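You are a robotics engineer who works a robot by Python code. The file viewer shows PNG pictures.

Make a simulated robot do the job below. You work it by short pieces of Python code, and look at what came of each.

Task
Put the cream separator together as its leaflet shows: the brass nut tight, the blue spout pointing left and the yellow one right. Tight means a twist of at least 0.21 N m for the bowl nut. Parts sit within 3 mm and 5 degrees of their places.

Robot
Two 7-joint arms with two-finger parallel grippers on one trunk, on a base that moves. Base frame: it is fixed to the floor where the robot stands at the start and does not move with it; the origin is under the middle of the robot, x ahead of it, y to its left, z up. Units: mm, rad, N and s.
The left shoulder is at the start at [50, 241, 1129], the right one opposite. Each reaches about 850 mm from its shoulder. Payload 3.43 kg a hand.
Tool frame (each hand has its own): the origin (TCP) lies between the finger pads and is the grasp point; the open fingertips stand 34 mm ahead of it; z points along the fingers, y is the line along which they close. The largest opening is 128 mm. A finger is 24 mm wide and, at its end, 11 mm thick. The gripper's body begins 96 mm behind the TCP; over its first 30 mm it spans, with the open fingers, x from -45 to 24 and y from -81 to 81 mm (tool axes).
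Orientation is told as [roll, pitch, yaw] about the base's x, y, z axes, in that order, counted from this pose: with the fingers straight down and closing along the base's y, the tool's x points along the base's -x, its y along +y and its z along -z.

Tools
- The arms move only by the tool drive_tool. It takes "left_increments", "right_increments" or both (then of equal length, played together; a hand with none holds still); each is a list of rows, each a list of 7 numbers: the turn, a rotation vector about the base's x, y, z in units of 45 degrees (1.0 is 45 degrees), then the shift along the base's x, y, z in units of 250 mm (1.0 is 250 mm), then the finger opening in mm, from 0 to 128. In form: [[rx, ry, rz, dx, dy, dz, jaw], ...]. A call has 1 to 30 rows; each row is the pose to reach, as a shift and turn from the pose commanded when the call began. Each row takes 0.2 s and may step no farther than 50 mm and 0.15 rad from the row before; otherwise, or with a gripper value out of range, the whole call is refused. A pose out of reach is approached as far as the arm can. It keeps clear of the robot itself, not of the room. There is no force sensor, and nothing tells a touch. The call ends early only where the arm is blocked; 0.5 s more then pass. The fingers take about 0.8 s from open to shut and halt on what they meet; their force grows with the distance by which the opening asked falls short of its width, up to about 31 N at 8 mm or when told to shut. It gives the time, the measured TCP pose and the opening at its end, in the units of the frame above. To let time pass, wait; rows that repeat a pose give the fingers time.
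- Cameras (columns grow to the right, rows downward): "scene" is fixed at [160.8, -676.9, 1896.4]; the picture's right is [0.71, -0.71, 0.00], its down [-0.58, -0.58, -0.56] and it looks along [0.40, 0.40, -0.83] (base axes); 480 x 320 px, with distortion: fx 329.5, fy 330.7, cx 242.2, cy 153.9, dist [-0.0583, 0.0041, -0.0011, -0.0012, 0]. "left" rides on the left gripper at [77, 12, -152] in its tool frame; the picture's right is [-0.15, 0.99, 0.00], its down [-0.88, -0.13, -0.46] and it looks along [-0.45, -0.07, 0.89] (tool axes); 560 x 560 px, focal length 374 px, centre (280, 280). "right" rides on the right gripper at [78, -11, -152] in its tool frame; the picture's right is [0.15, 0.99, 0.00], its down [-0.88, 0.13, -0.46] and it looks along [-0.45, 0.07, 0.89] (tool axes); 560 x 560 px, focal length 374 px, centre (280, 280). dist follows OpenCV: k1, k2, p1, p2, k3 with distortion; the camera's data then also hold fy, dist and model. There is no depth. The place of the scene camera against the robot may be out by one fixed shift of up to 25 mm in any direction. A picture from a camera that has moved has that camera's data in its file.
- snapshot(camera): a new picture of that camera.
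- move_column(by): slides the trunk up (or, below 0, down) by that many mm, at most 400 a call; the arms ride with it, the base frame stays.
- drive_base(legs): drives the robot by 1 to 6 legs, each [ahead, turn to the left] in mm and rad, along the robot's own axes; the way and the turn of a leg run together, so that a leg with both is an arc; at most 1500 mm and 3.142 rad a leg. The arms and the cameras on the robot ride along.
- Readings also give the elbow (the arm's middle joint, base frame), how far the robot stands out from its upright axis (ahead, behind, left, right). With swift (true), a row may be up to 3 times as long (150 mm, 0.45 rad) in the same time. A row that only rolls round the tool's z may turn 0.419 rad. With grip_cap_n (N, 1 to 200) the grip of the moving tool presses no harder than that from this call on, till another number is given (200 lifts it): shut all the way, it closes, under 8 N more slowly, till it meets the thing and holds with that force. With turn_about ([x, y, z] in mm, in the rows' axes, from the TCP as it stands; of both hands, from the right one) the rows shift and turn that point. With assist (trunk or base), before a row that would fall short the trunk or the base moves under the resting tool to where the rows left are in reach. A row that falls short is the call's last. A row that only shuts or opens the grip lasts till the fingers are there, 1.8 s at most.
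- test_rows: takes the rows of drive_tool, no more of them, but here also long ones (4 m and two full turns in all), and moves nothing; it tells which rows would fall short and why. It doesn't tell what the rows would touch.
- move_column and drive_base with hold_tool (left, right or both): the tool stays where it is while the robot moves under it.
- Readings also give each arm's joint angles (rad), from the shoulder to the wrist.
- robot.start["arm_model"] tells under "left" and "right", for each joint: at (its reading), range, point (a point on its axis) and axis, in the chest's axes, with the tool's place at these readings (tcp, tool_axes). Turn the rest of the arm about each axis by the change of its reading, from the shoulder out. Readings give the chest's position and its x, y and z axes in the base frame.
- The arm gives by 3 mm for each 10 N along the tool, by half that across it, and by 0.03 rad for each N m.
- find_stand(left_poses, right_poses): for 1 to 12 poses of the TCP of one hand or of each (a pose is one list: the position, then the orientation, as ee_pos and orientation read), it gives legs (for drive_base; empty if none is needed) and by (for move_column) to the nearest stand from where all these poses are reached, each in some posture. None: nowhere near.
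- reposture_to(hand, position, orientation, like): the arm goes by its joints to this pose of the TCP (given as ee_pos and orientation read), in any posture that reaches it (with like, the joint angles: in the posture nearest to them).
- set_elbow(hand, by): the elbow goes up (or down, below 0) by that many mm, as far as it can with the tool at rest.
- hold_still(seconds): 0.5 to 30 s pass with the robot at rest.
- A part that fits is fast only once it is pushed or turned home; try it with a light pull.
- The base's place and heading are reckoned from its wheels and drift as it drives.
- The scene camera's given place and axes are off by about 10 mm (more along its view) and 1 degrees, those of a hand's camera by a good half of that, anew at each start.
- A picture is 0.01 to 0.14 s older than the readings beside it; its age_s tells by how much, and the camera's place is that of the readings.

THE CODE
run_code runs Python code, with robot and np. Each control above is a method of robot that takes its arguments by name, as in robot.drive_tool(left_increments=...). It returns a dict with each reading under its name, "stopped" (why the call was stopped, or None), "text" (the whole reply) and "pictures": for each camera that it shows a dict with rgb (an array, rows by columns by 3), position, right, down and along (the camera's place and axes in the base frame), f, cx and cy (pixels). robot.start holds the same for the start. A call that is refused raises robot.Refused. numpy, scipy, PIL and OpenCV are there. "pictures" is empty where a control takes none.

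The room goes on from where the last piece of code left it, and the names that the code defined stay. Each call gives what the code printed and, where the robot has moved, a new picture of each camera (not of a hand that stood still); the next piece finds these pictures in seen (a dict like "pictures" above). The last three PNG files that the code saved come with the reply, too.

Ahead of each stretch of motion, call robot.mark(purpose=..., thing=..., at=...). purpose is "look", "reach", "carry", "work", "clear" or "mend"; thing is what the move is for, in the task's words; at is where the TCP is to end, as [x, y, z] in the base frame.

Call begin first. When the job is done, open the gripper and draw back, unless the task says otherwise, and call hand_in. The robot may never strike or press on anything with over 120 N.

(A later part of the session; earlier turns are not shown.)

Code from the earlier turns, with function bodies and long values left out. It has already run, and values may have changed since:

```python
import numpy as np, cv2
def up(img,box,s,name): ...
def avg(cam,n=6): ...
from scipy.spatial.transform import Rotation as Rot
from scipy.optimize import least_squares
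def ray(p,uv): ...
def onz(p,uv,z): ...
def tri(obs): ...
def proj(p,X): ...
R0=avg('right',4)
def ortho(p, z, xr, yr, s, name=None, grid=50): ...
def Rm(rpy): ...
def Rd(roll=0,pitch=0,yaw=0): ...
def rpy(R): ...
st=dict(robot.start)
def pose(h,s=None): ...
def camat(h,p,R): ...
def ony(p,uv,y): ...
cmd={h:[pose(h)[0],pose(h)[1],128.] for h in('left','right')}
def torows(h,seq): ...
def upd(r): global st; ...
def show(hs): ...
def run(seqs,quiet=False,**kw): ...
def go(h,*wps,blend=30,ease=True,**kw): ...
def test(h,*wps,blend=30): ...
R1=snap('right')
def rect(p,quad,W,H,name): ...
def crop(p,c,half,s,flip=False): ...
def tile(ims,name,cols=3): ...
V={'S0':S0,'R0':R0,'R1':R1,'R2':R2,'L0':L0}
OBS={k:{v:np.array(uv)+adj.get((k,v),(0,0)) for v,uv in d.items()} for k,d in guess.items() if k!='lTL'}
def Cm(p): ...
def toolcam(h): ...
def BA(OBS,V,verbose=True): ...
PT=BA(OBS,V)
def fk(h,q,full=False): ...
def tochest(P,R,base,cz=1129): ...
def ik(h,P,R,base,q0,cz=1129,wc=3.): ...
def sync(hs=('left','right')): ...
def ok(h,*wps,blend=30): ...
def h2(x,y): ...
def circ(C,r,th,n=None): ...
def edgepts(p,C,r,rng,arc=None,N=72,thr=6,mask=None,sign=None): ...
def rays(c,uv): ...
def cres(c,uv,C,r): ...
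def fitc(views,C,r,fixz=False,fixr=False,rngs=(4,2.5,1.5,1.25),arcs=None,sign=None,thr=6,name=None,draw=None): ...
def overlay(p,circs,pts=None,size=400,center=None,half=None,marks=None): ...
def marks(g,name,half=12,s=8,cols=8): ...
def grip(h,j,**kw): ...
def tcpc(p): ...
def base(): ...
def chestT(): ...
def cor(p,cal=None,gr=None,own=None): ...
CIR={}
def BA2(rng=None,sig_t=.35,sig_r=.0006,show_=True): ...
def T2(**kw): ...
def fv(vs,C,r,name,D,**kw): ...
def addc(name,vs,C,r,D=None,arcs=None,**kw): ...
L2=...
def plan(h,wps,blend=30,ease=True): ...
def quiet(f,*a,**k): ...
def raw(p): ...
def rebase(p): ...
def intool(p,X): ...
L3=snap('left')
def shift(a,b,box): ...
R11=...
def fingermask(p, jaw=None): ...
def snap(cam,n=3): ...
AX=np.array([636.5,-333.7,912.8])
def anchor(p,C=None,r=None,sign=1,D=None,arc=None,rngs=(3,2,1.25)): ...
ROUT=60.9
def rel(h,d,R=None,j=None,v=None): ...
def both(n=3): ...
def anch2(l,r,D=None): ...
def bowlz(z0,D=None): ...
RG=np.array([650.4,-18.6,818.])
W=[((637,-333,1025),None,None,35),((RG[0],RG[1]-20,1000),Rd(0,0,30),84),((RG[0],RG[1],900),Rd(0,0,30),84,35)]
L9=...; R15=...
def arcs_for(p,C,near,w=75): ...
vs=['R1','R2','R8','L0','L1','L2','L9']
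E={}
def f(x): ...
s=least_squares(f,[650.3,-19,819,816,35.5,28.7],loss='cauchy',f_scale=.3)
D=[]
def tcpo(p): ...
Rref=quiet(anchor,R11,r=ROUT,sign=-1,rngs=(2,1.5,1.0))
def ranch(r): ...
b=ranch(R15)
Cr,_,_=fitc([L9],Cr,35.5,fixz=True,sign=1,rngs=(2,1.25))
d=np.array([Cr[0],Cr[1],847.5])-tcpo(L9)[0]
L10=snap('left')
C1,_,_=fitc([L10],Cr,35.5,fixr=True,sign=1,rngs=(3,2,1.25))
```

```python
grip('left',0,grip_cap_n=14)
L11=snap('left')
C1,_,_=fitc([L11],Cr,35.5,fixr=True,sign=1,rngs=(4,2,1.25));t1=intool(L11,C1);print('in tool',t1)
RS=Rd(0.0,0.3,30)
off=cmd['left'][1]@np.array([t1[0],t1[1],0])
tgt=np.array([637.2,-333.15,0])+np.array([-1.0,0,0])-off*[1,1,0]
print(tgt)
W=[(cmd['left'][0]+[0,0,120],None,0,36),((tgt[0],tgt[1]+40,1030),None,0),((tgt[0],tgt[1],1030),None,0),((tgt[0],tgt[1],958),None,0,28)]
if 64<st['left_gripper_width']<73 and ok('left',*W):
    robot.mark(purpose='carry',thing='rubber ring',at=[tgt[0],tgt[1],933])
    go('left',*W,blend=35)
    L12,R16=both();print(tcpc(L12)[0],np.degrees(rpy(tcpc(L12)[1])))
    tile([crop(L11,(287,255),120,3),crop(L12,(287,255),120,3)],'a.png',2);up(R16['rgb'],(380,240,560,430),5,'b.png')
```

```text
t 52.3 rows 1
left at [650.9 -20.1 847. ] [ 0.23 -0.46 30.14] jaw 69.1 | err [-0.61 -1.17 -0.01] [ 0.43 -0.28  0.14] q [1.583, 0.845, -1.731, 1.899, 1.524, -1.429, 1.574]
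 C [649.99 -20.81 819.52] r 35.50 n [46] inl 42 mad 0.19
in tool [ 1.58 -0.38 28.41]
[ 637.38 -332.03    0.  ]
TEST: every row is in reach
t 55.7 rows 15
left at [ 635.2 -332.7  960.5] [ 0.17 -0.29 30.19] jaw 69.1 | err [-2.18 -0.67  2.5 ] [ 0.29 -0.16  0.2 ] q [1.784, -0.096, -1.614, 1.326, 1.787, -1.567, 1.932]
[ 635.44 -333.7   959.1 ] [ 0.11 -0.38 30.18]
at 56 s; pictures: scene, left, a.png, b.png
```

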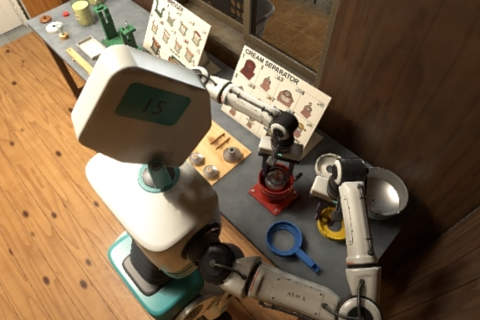

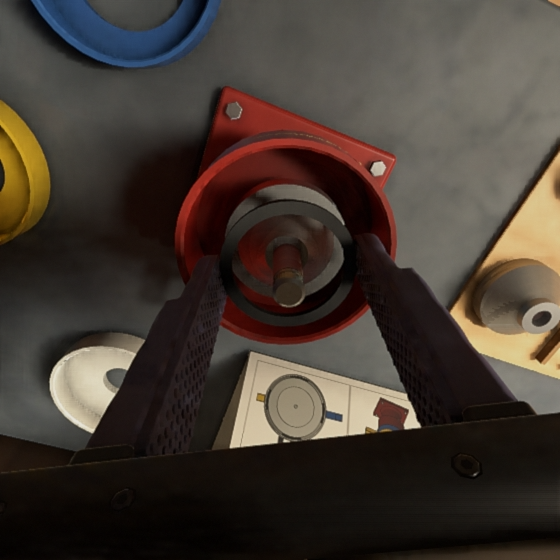

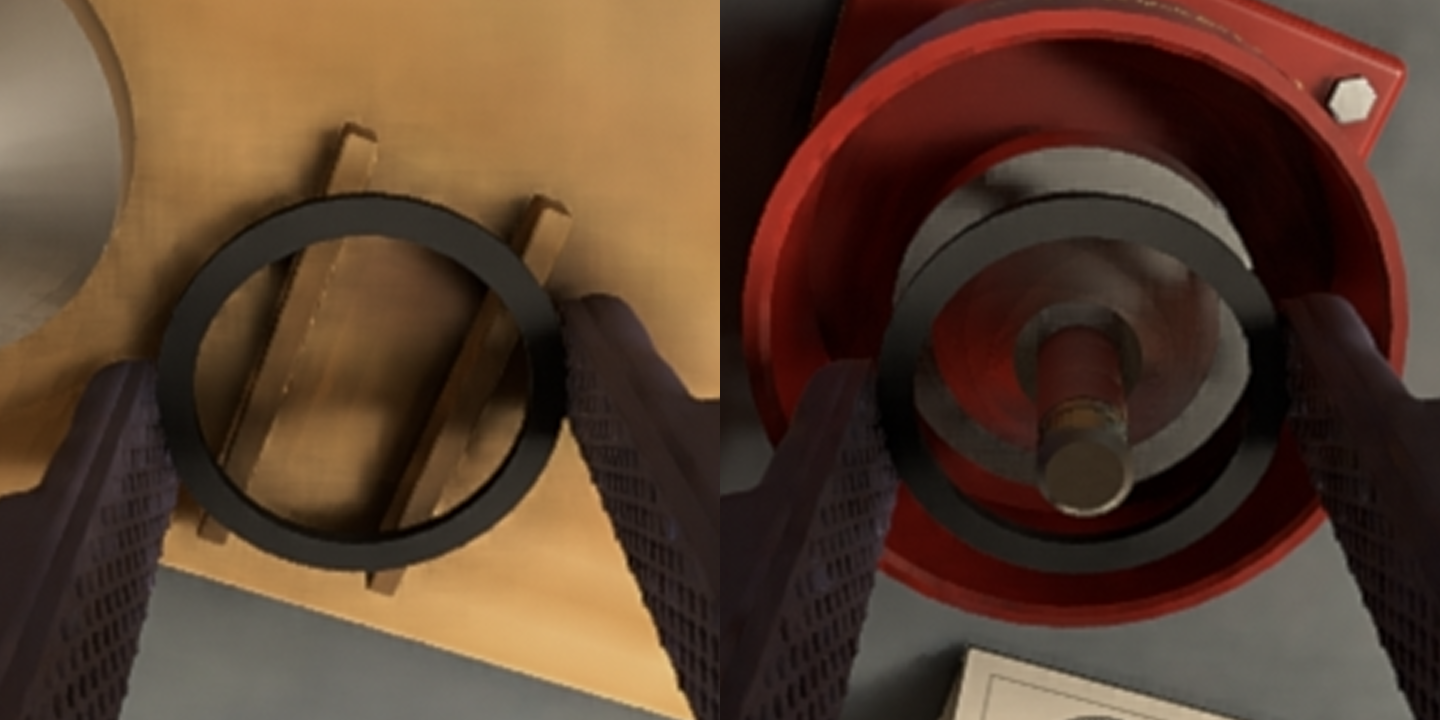

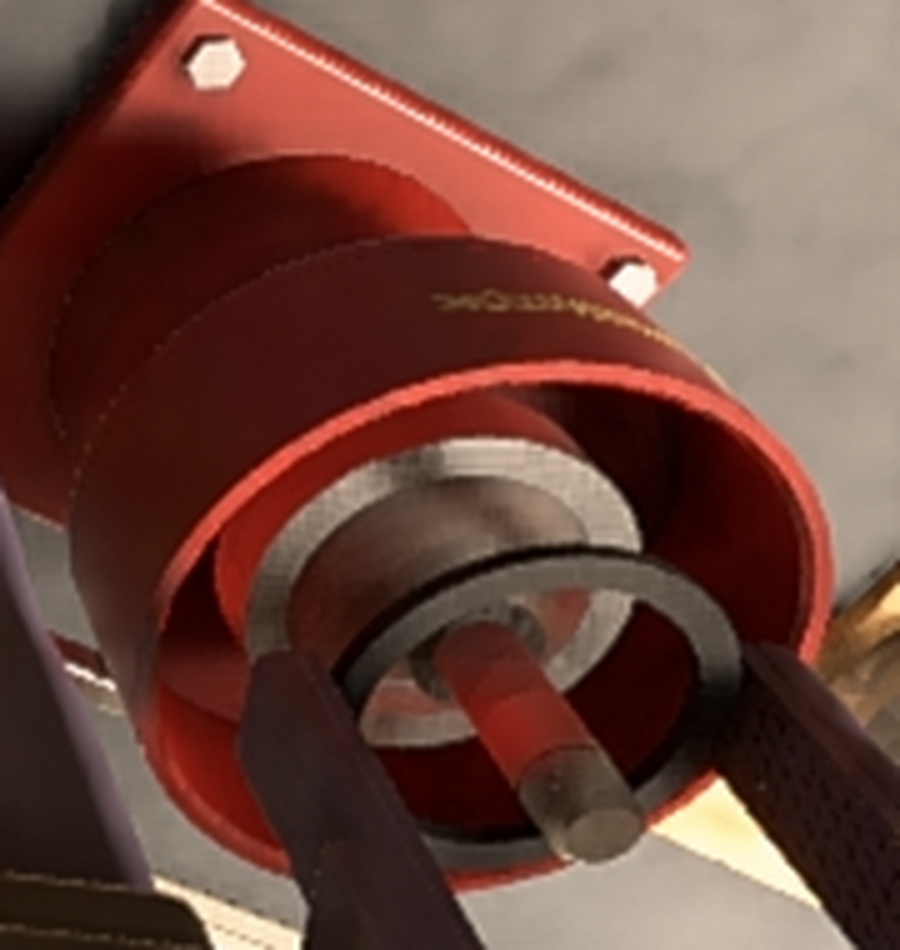

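```python
def fitm(views,C,model,rngs=(4,2.5,1.5,1.1),fixz=False,name='',draw=None,tilt=False,thr=5):
    """model: list of (dz,r,side,sign); side 'near','far' or None"""
    x=np.r_[np.array(C,float),0,0]
    def rot(c,x):
        if not tilt: return c
        Rt=Rot.from_rotvec([x[3],x[4],0]).as_matrix().T;q=dict(c);q['position']=x[:3]+Rt@(c['position']-x[:3])
        for k in('right','down','along'): q[k]=Rt@c[k]
        return q
    cs=[cor(p) for p in views]
    for rng in rngs:
        E=[[edgepts(p,x[:3]+[0,0,dz],r,rng,None if sd is None else (sd if not isinstance(sd,str) else arcs_for(p,x,sd=='near',85)),sign=sg,mask=p.get('mask'),thr=thr) for dz,r,sd,sg in model] for p in views]
        z0=x[2]
        def f(x): return np.concatenate([cres(rot(c,x),e,x[:3]+[0,0,m[0]],m[1]) for c,Es in zip(cs,E) for m,e in zip(model,Es) if len(e)]+[[(x[2]-z0)*(100 if fixz else .005),x[3],x[4]]])
        s=least_squares(f,x,loss='cauchy',f_scale=.3,x_scale=[1,1,1,.02,.02]);x=s.x
    res=s.fun[:-3];print(name,'C',x[:3],('tilt',np.degrees(x[3:])) if tilt else '','n',[[len(e) for e in Es] for Es in E],'inl',int((abs(res)<.5).sum()),'mad %.2f'%np.median(abs(res)))
    if draw is not None:
        for p,Es in zip(views,E): draw.append(overlay(p,[(x[:3]+[0,0,m[0]],m[1]) for m in model],pts=np.vstack(Es),size=500))
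    return x[:3]
def lanch(l,D=None,C=None,model=None,fixz=False):
    C=AX if C is None else np.array(C,float)
    q=raw(l);Cf=fitm([q],C,model or [(0,ROUT,None,None)],rngs=(4,2.5,1.5,1.),fixz=fixz,name=' anchor',draw=D);q['own']=np.r_[C-Cf,0,0,0];return q
RINGM=[(0,29.0,'near',None),(0,35.1,'far',None),(-3.2,35.1,'near',None),(-3.2,29.0,'far',None)]
D=[]
a=lanch(L12,D);b=ranch(R16)
Ct=fitm([a],(636.5,-333.7,931),RINGM,name='ring L')
Ct=fitm([a,b],Ct,RINGM,name='ring',draw=D,rngs=(2,1.25))
fitm([a],(636.5,-333.7,898.4),[(0,36.1,None,None)],name='shoulder L',rngs=(2,1.25))
print('in tool',tcpo(a)[1].T@(Ct-tcpo(a)[0]),tcpo(a)[0])
tile(D,'a.png',3)
```

```text
anchor C [ 634.9  -335.07  913.25]  n [[54]] inl 54 mad 0.13
ring L C [ 636.05 -332.93  930.94]  n [[30, 27, 24, 22]] inl 71 mad 0.21
ring C [ 636.03 -332.92  931.06]  n [[31, 27, 25, 24], [28, 14, 24, 8]] inl 119 mad 0.28
shoulder L C [ 636.58 -333.24  898.48]  n [[56]] inl 51 mad 0.10
in tool [ 1.36 -0.06 27.58] [ 637.04 -332.32  958.65]
at 56 s; pictures: a.png
```

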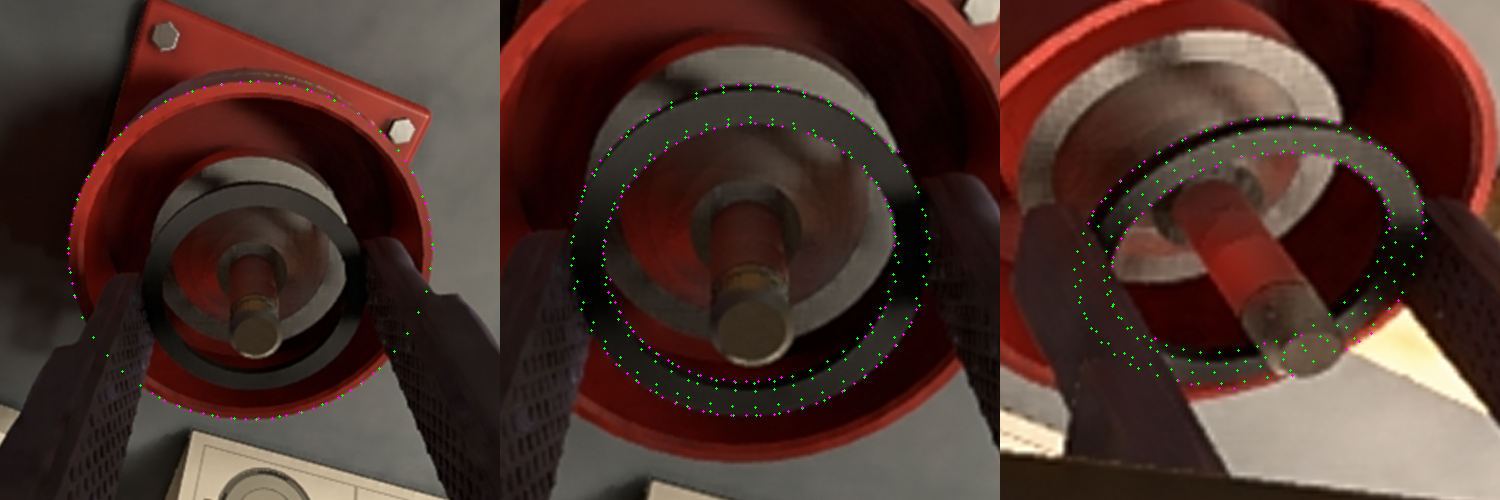

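```python
d=np.array([.5,-.45,-25.9])
go('left',rel('left',d*[1,1,.6],v=12),rel('left',d,v=7),blend=0)
robot.mark(purpose='clear',thing='rubber ring',at=list(cmd['left'][0]+[0,0,90]))
grip('left',78,grip_cap_n=200)
L13,R17=both();D=[]
a=lanch(L13);b=ranch(R17)
Ct=fitm([a,b],(636.5,-333.5,901.7),RINGM[:2],name='ring',draw=D,rngs=(3,2,1.25))
print(tcpo(a)[0]);tile(D+[crop(L13,(287,255),100,2.5)],'a.png',3)
```

```text
t 56.8 rows 4
left at [ 637.  -334.2  933.7] [ 0.23 -0.4  30.02] jaw 69.1 | err [-0.88 -1.72  1.6 ] [ 0.4  -0.23  0.02] q [1.758, -0.099, -1.658, 1.335, 1.772, -1.517, 1.936]
t 57.7 rows 1
left at [ 636.1 -334.2  933.3] [ 0.11 -0.4  30.02] jaw 78.2 | err [-1.78 -1.72  1.2 ] [ 0.3  -0.29  0.02] q [1.756, -0.098, -1.66, 1.339, 1.77, -1.515, 1.937]
 anchor C [ 635.54 -334.81  913.6 ]  n [[51]] inl 48 mad 0.12
ring C [ 637.03 -333.73  901.91]  n [[27, 26], [32, 23]] inl 88 mad 0.19
[ 637.72 -333.21  931.85]
at 58 s; pictures: scene, left, a.png
```

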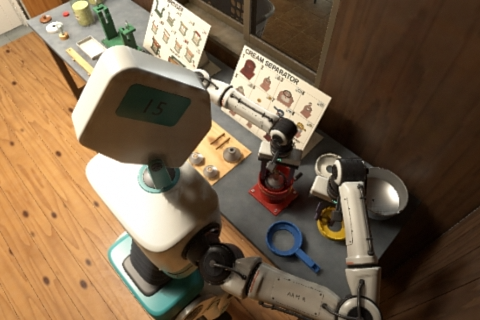

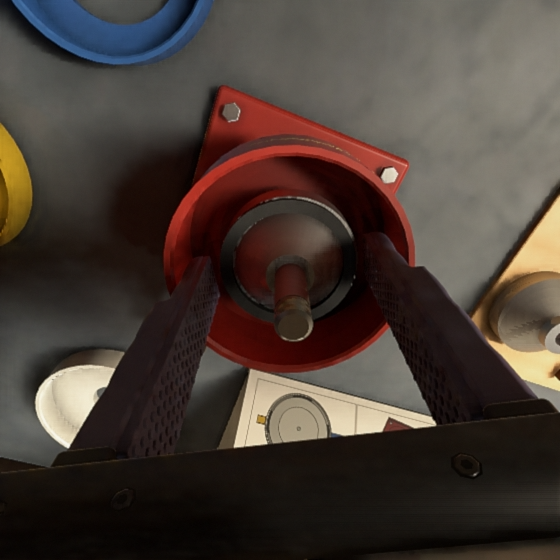

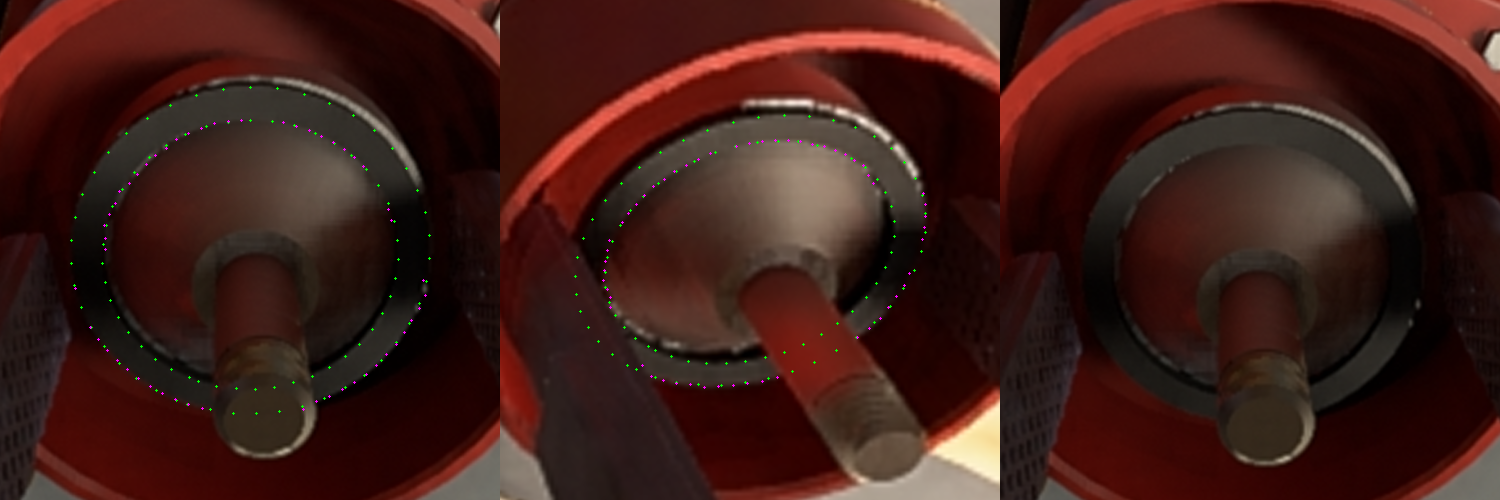

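```python
Dk={i:CIR['d%d hub'%i]['C'].copy() for i in(1,2,3)}
def hover_at(xy,z=900,j=70,R=None,top=1022):
    p=cmd['left'][0]
    return [((p[0],p[1],top),None,None,36),((xy[0]+8,xy[1]-15,985),R,j),((xy[0]+1,xy[1],z),R,j,35)]
W=hover_at(Dk[1],905)
if ok('left',*W):
    robot.mark(purpose='reach',thing='disc',at=[Dk[1][0],Dk[1][1],850])
    go('left',*W,blend=45)
    V['L14']=L14=snap('left');R18=snap('right');print(tcpc(L14)[0],np.degrees(rpy(tcpc(L14)[1])))
    up(L14['rgb'],(130,100,530,400),3,'a.png');up(R18['rgb'],(380,240,560,430),5,'b.png')
    tile([crop(R0,(404,350),25,10),crop(L2,(110,40),55,500/110),crop(R1,(515,80),35,500/70)],'c.png')
```

```text
TEST: every row is in reach
t 60.5 rows 12
left at [ 519.7 -106.7  905.3] [ 0.   -0.29 30.08] jaw 70.1 | err [-3.06 -0.03  0.3 ] [ 0.14 -0.25  0.08] q [1.73, 0.698, -1.686, 2.334, 1.646, -1.482, 2.14]
[ 519.83 -106.98  906.37] [-0.09 -0.34 30.12]
at 61 s; pictures: scene, left, a.png, b.png, c.png
```

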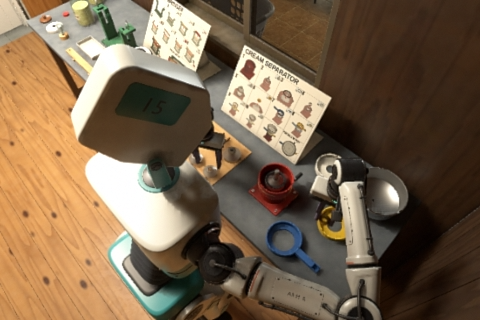

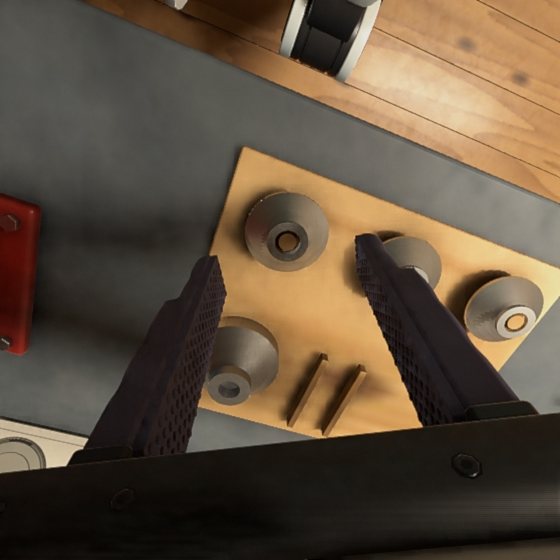

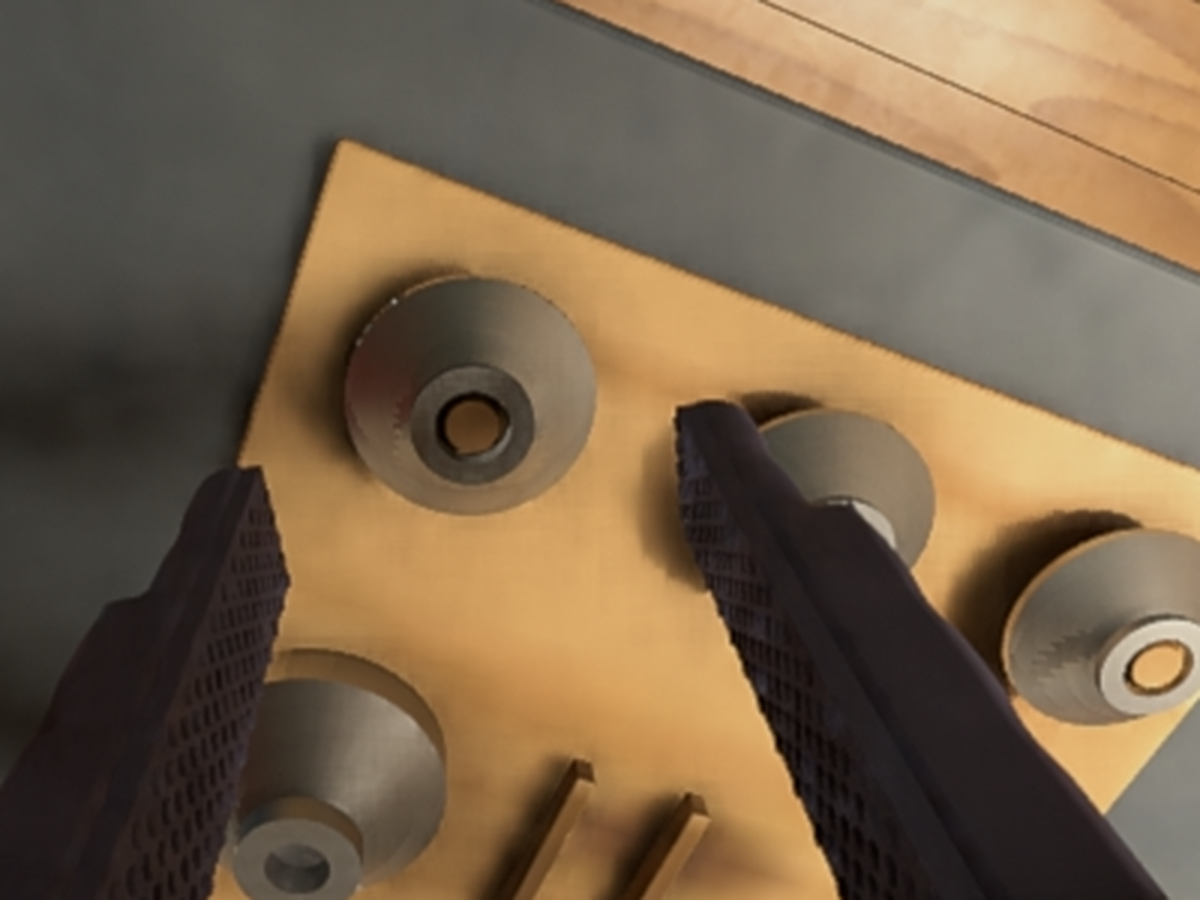

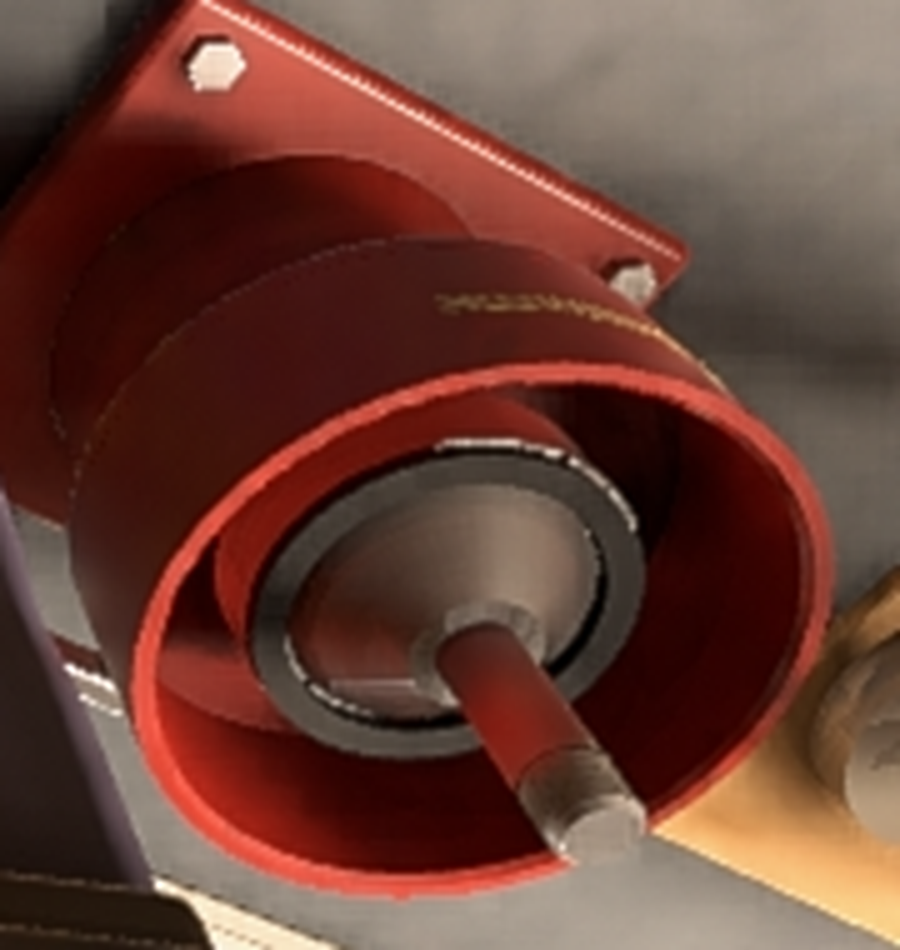

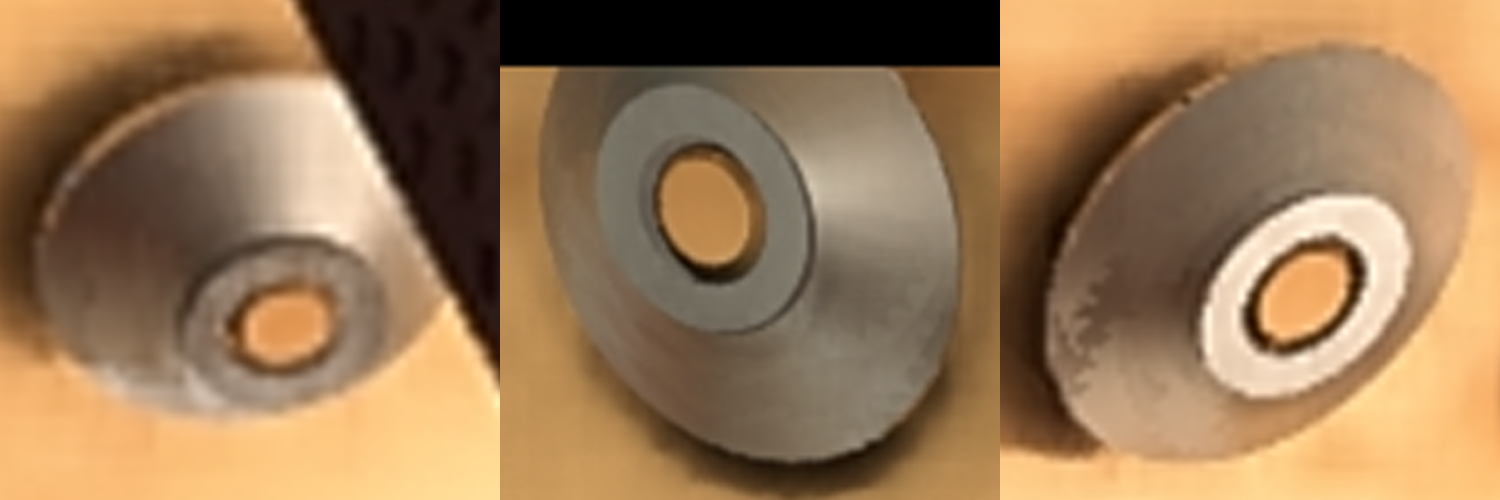

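```python
DISCM=[(0,13.1,None,None),(-14.4,27.45,'far',None),(-16.0,27.45,'near',None)]
def pick_disc(l,C0,name):
    D=[];q=raw(l)
    C=fitm([q],C0,DISCM,name=name,draw=D)
    d=np.array([C[0],C[1],0])-tcpo(q)[0];d[2]=(834.1+ (C[2]-834.1)*.5+14.7)-tcpo(q)[0][2];print('d',d)
    robot.mark(purpose='reach',thing='disc',at=list(cmd['left'][0]+d))
    go('left',rel('left',d+[0,0,18],v=25),rel('left',d,v=14),blend=0,quiet=True)
    l2=snap('left');C2=fitm([l2],C,DISCM,name=name,draw=D);print('in tool',intool(l2,C2))
    return l2,C2,D
L15,C2,D=pick_disc(L14,Dk[1],'d1');tile(D,'a.png',2)
```

```text
d1 C [ 521.46 -106.05  833.49]  n [[70, 34, 34]] inl 112 mad 0.19
d [  1.64   0.93 -57.88]
d1 C [ 521.36 -105.15  835.11]  n [[66, 34, 33]] inl 98 mad 0.24
in tool [ 0.94  0.99 13.63]
at 62 s; pictures: scene, left, a.png
```

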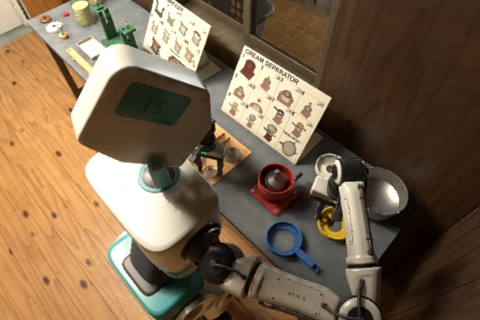

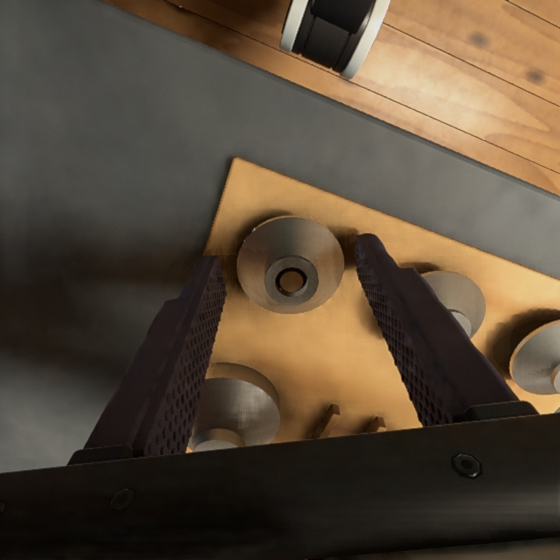

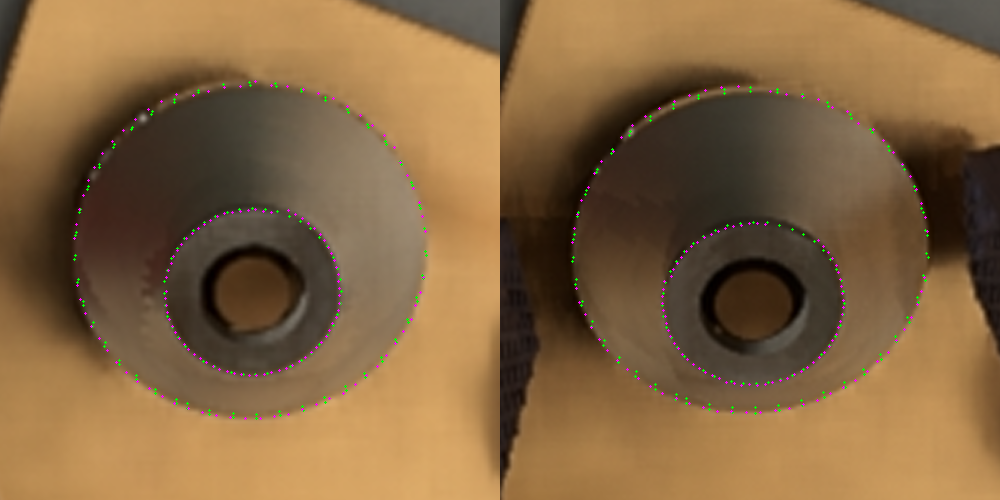

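```python
a12=quiet(lanch,L12);a13=quiet(lanch,L13);D=[]
ST,rst,_=fitc([a12,a13,ranch(R15),ranch(R16)],(636.2,-333.5,957),5.6,rngs=(2.5,1.5,1.1),draw=D,name='stem top');tile(D,'c.png',4)
def carry_part(t,ztcp,top=1030,cap=None,v_last=22):
    off=cmd['left'][1]@np.array([t[0],t[1],0]);tg=np.array([ST[0]+.3,ST[1]+.3,0])-off*[1,1,0];p=cmd['left'][0]
    return [((p[0],p[1],p[2]+30),None,0,20),((p[0],p[1],p[2]+100),None,0,38),((tg[0]-10,tg[1]+75,top),None,0),((tg[0],tg[1],top-6),None,0,36),((tg[0],tg[1],ztcp),None,0,v_last)]
grip('left',0,grip_cap_n=20)
L16=snap('left');C3=fitm([L16],C2,DISCM,name='held');t=intool(L16,C3);print(t)
W=carry_part(t,994,1025)
if 50<st['left_gripper_width']<57 and ok('left',*W,blend=25):
    robot.mark(purpose='carry',thing='disc',at=[ST[0],ST[1],937])
    go('left',*W,blend=25)
    L17,R19=both();print(tcpc(L17)[0],np.degrees(rpy(tcpc(L17)[1])))
    tile([crop(L16,(287,255),120,3),crop(L17,(287,255),120,3)],'a.png',2);up(R19['rgb'],(380,280,560,450),5,'b.png')
```

```text
stem top C [ 636.57 -333.23  956.5 ] r 5.91 n [61, 55, 58, 71] inl 233 mad 0.11
t 62.9 rows 1
left at [ 523.  -106.8  847.3] [-0.   -0.4  30.08] jaw 54.2 | err [-1.4  -1.06  0.18] [ 0.2  -0.35  0.08] q [1.602, 0.688, -1.789, 2.311, 1.449, -1.412, 2.147]
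held C [ 522.42 -105.5   833.92]  n [[68, 27, 22]] inl 90 mad 0.19
[ 0.29  0.21 14.62]
TEST: every row is in reach
t 66.0 rows 13
left at [ 635.5 -333.6  994. ] [-0.   -0.4  30.08] jaw 54.2 | err [-1.73 -0.63  0.  ] [ 0.2  -0.35  0.08] q [1.845, -0.098, -1.58, 1.302, 1.838, -1.611, 1.92]
[ 635.47 -332.53  994.1 ] [-0.16 -0.5  30.12]
at 66 s; pictures: scene, left, c.png, a.png, b.png
```

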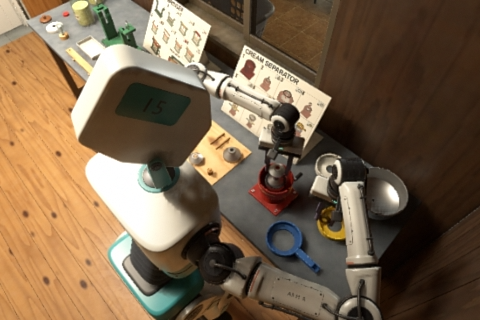

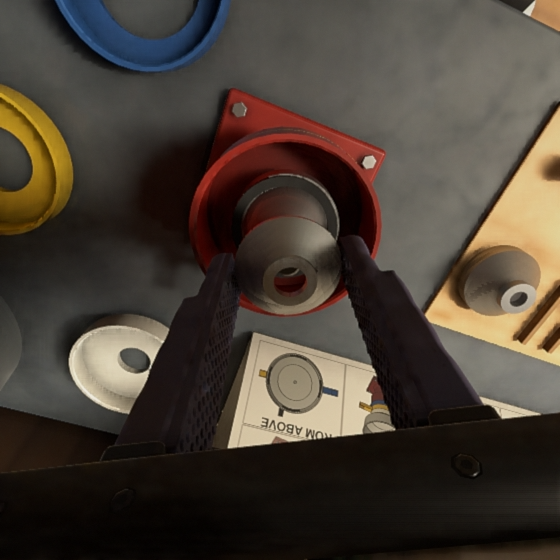

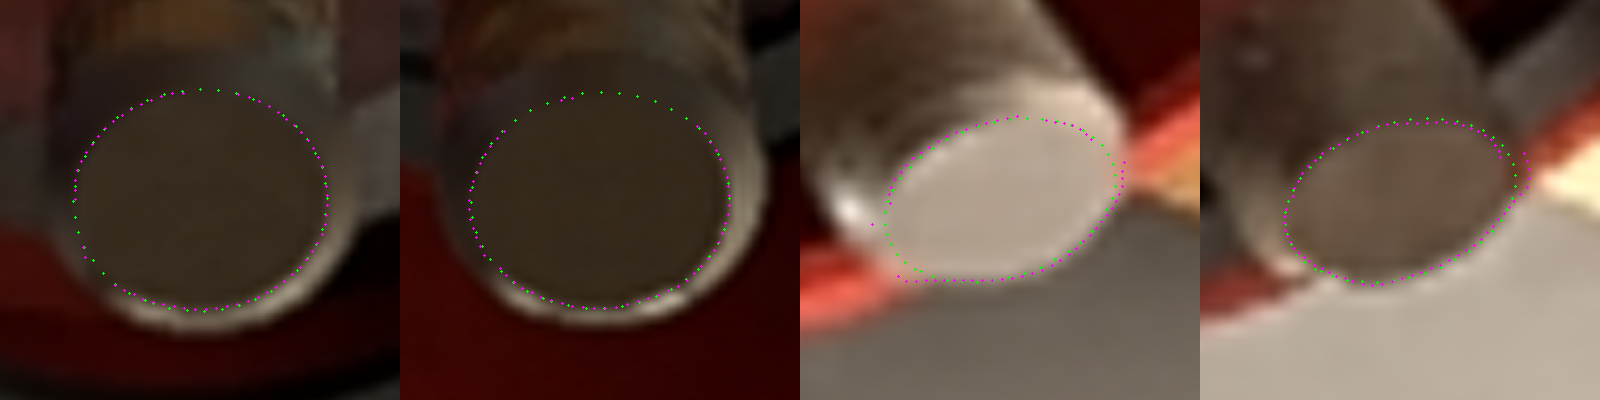

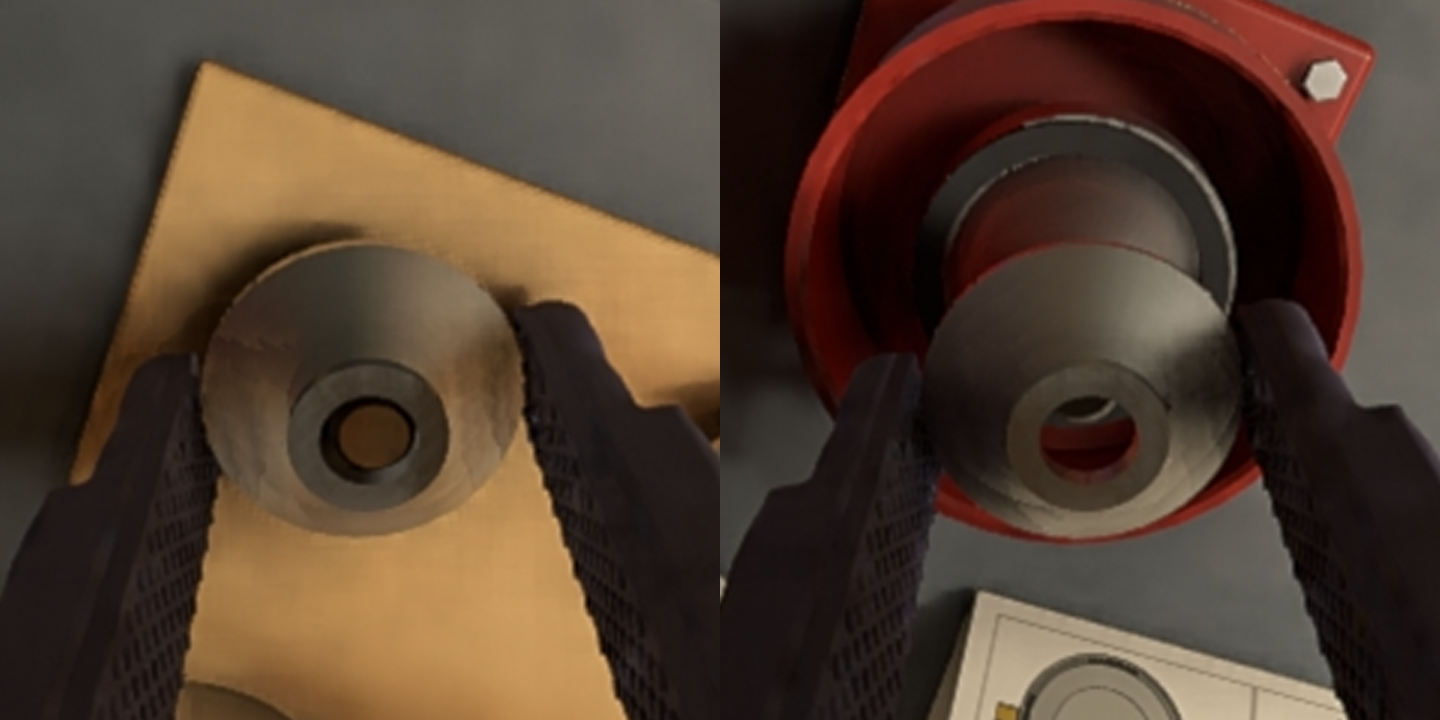

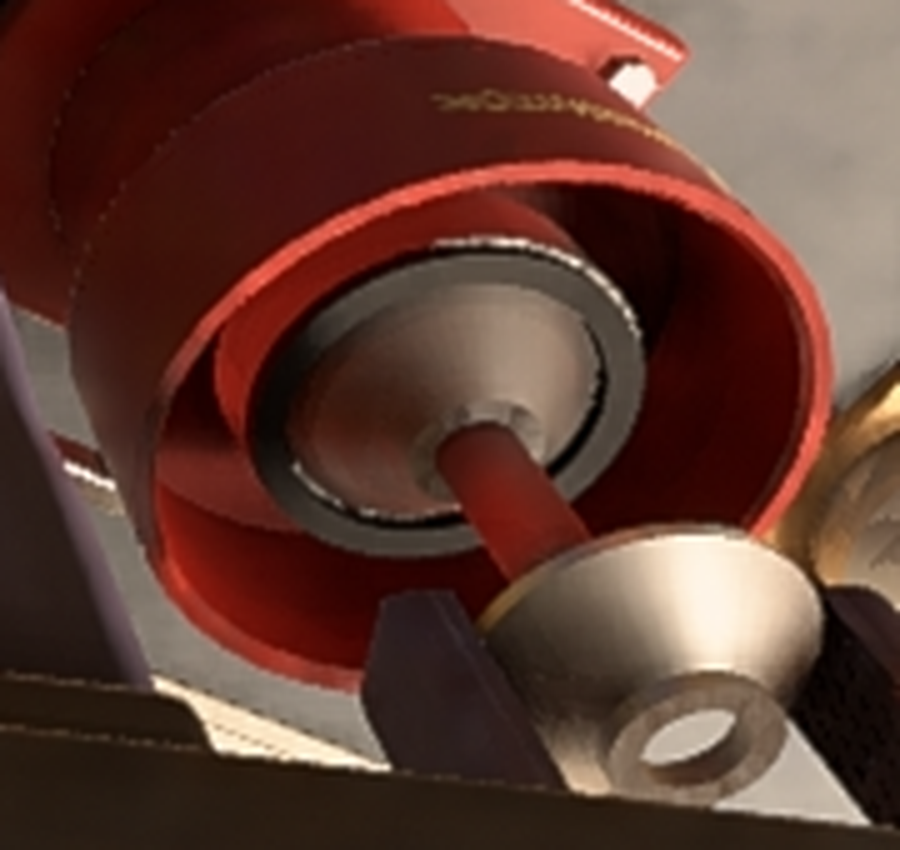

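```python
HUBM=[(0,13.1,None,None),(0,7.65,None,None)]
def disc_meas(l,r,z0,D=None):
    a=quiet(lanch,l);b=ranch(r)
    CL=fitm([a],(ST[0],ST[1],z0),DISCM+[(0,7.65,'near',None)],name='disc L')
    C=fitm([a,b],CL,DISCM+[(0,7.65,'near',None)],name='disc LR',rngs=(2.5,1.5,1.1),draw=D)
    print(' tcp',tcpo(a)[0],'in tool',tcpo(a)[1].T@(C-tcpo(a)[0]),'off',C[:2]-ST[:2])
    return a,b,C
D=[];a,b,C=disc_meas(L17,R19,979,D)
D.append(overlay(a,[(ST,5.9),(ST-[0,0,1.5],7.0),(C,7.65)],size=500));tile(D,'a.png',3)
```

```text
disc L C [ 635.35 -332.9   978.72]  n [[66, 27, 19, 33]] inl 109 mad 0.24
disc LR C [ 634.57 -333.3   980.36]  n [[63, 25, 26, 33], [31, 2, 13, 28]] inl 131 mad 0.39
 tcp [ 635.8  -332.82  992.89] in tool [ 1.41  0.24 12.52] off [-2.   -0.07]
at 66 s; pictures: a.png
```

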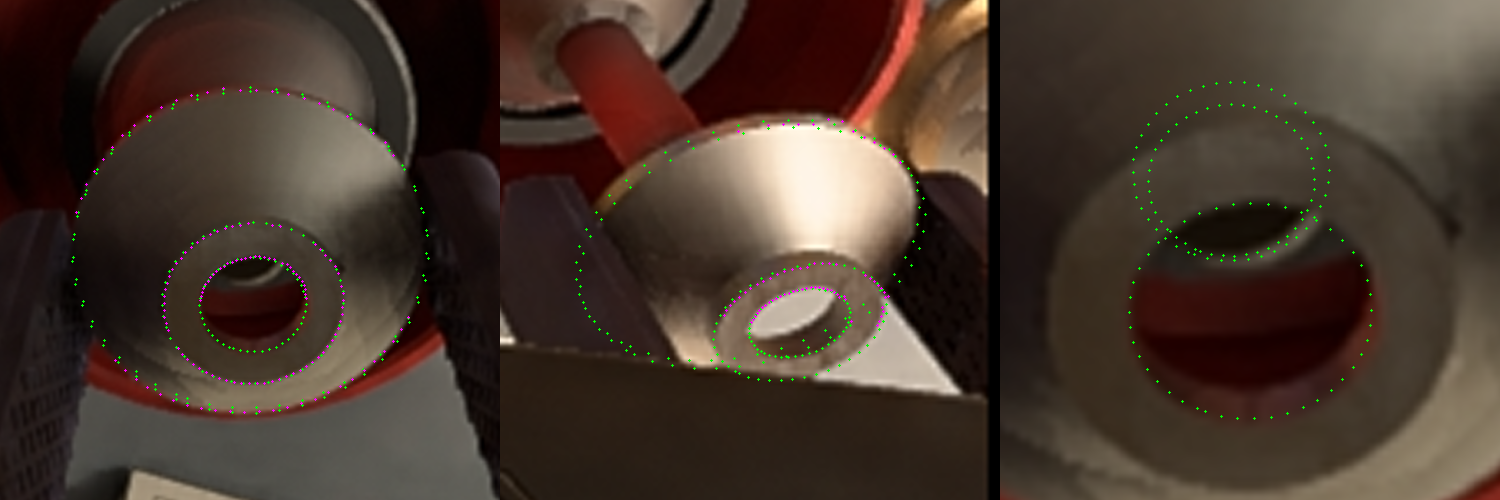

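```python
D=[]
Ch,rh,_=fitc([a,b],(634.8,-333.2,980),13.1,name='hub',rngs=(2,1.25),draw=D)
Co,ro,_=fitc([a,b],Ch,7.65,name='hole',rngs=(2,1.25),draw=D)
Cr_,rr_,_=fitc([a,b],(635.4,-333,964.5),27.45,name='rim top',rngs=(2.5,1.5,1),draw=D,arcs=[None,[-120,30]])
tile(D,'a.png',4)
print(a['own'],b['cx'],b['cy'])
```

```text
hub C [ 634.48 -333.27  980.67] r 12.92 n [64, 31] inl 88 mad 0.12
hole C [ 634.74 -333.02  980.19] r 7.84 n [66, 38] inl 98 mad 0.19
rim top C [ 635.63 -333.43  963.56] r 27.88 n [52, 9] inl 52 mad 0.21
[ 0.34 -0.29 -1.21  0.    0.    0.  ] 279.8757030069828 280.06146862357855
at 66 s; pictures: a.png
```

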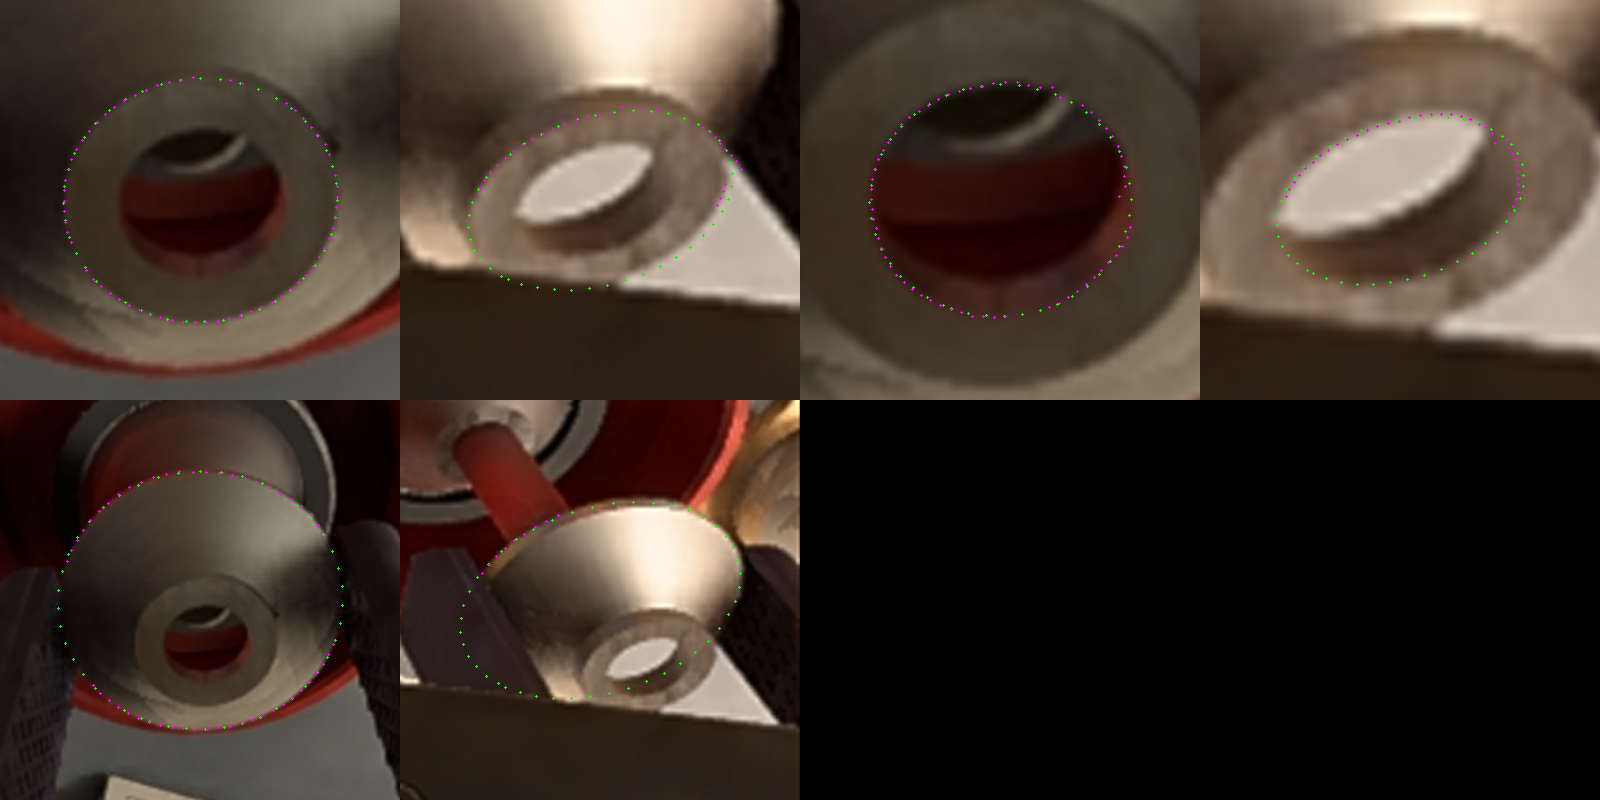

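```python
go('left',rel('left',(1.6,0,-10),v=8),rel('left',(1.6,0,-30),v=6),blend=0)
L18,R20=both();D=[];a,b,C=disc_meas(L18,R20,951,D);tile(D,'a.png',2)
```

```text
t 67.5 rows 6
left at [ 637.9 -333.1  964.8] [-0.   -0.4  30.08] jaw 54.2 | err [-0.93 -0.13  0.8 ] [ 0.2  -0.35  0.08] q [1.794, -0.096, -1.613, 1.319, 1.794, -1.569, 1.927]
disc L C [ 638.23 -332.68  949.25]  n [[59, 24, 18, 31]] inl 91 mad 0.28
disc LR C [ 637.36 -333.24  951.12]  n [[58, 26, 27, 29], [61, 11, 23, 29]] inl 150 mad 0.40
 tcp [ 638.49 -332.67  963.78] in tool [ 1.35  0.11 12.65] off [ 0.79 -0.01]
at 68 s; pictures: scene, left, a.png
```

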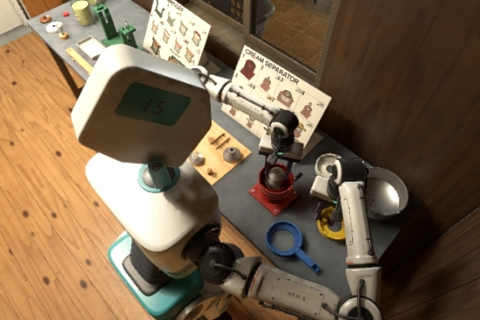

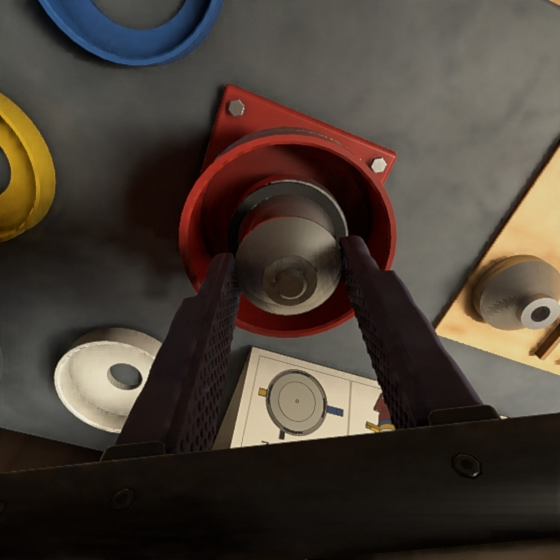

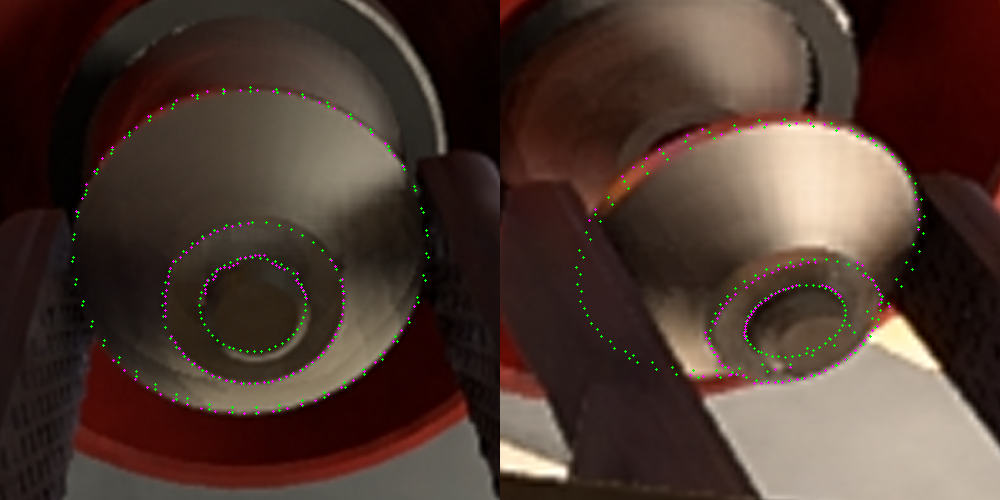

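```python
go('left',rel('left',(-.7,0,-14),v=12),rel('left',(-.7,0,-26.6),v=9),blend=0,quiet=True)
robot.mark(purpose='clear',thing='disc',at=list(cmd['left'][0]+[0,0,85]))
grip('left',70,grip_cap_n=200)
L19,R21=both();D=[];a,b,C=disc_meas(L19,R21,919,D);tile(D,'a.png',2)
```

```text
t 69.4 rows 1
left at [ 636.5 -333.6  937.1] [ 0.   -0.34 30.08] jaw 70.1 | err [-1.63 -0.63 -0.3 ] [ 0.17 -0.3   0.08] q [1.749, -0.094, -1.641, 1.342, 1.758, -1.529, 1.941]
disc L C [ 636.44 -333.29  917.46]  n [[51, 26, 34, 34]] inl 124 mad 0.30
disc LR C [ 636.27 -333.37  918.21]  n [[49, 27, 34, 34], [47, 23, 28, 34]] inl 194 mad 0.31
 tcp [ 637.34 -332.94  937.03] in tool [ 1.27  0.19 18.81] off [-0.3  -0.14]
at 69 s; pictures: scene, left, a.png
```

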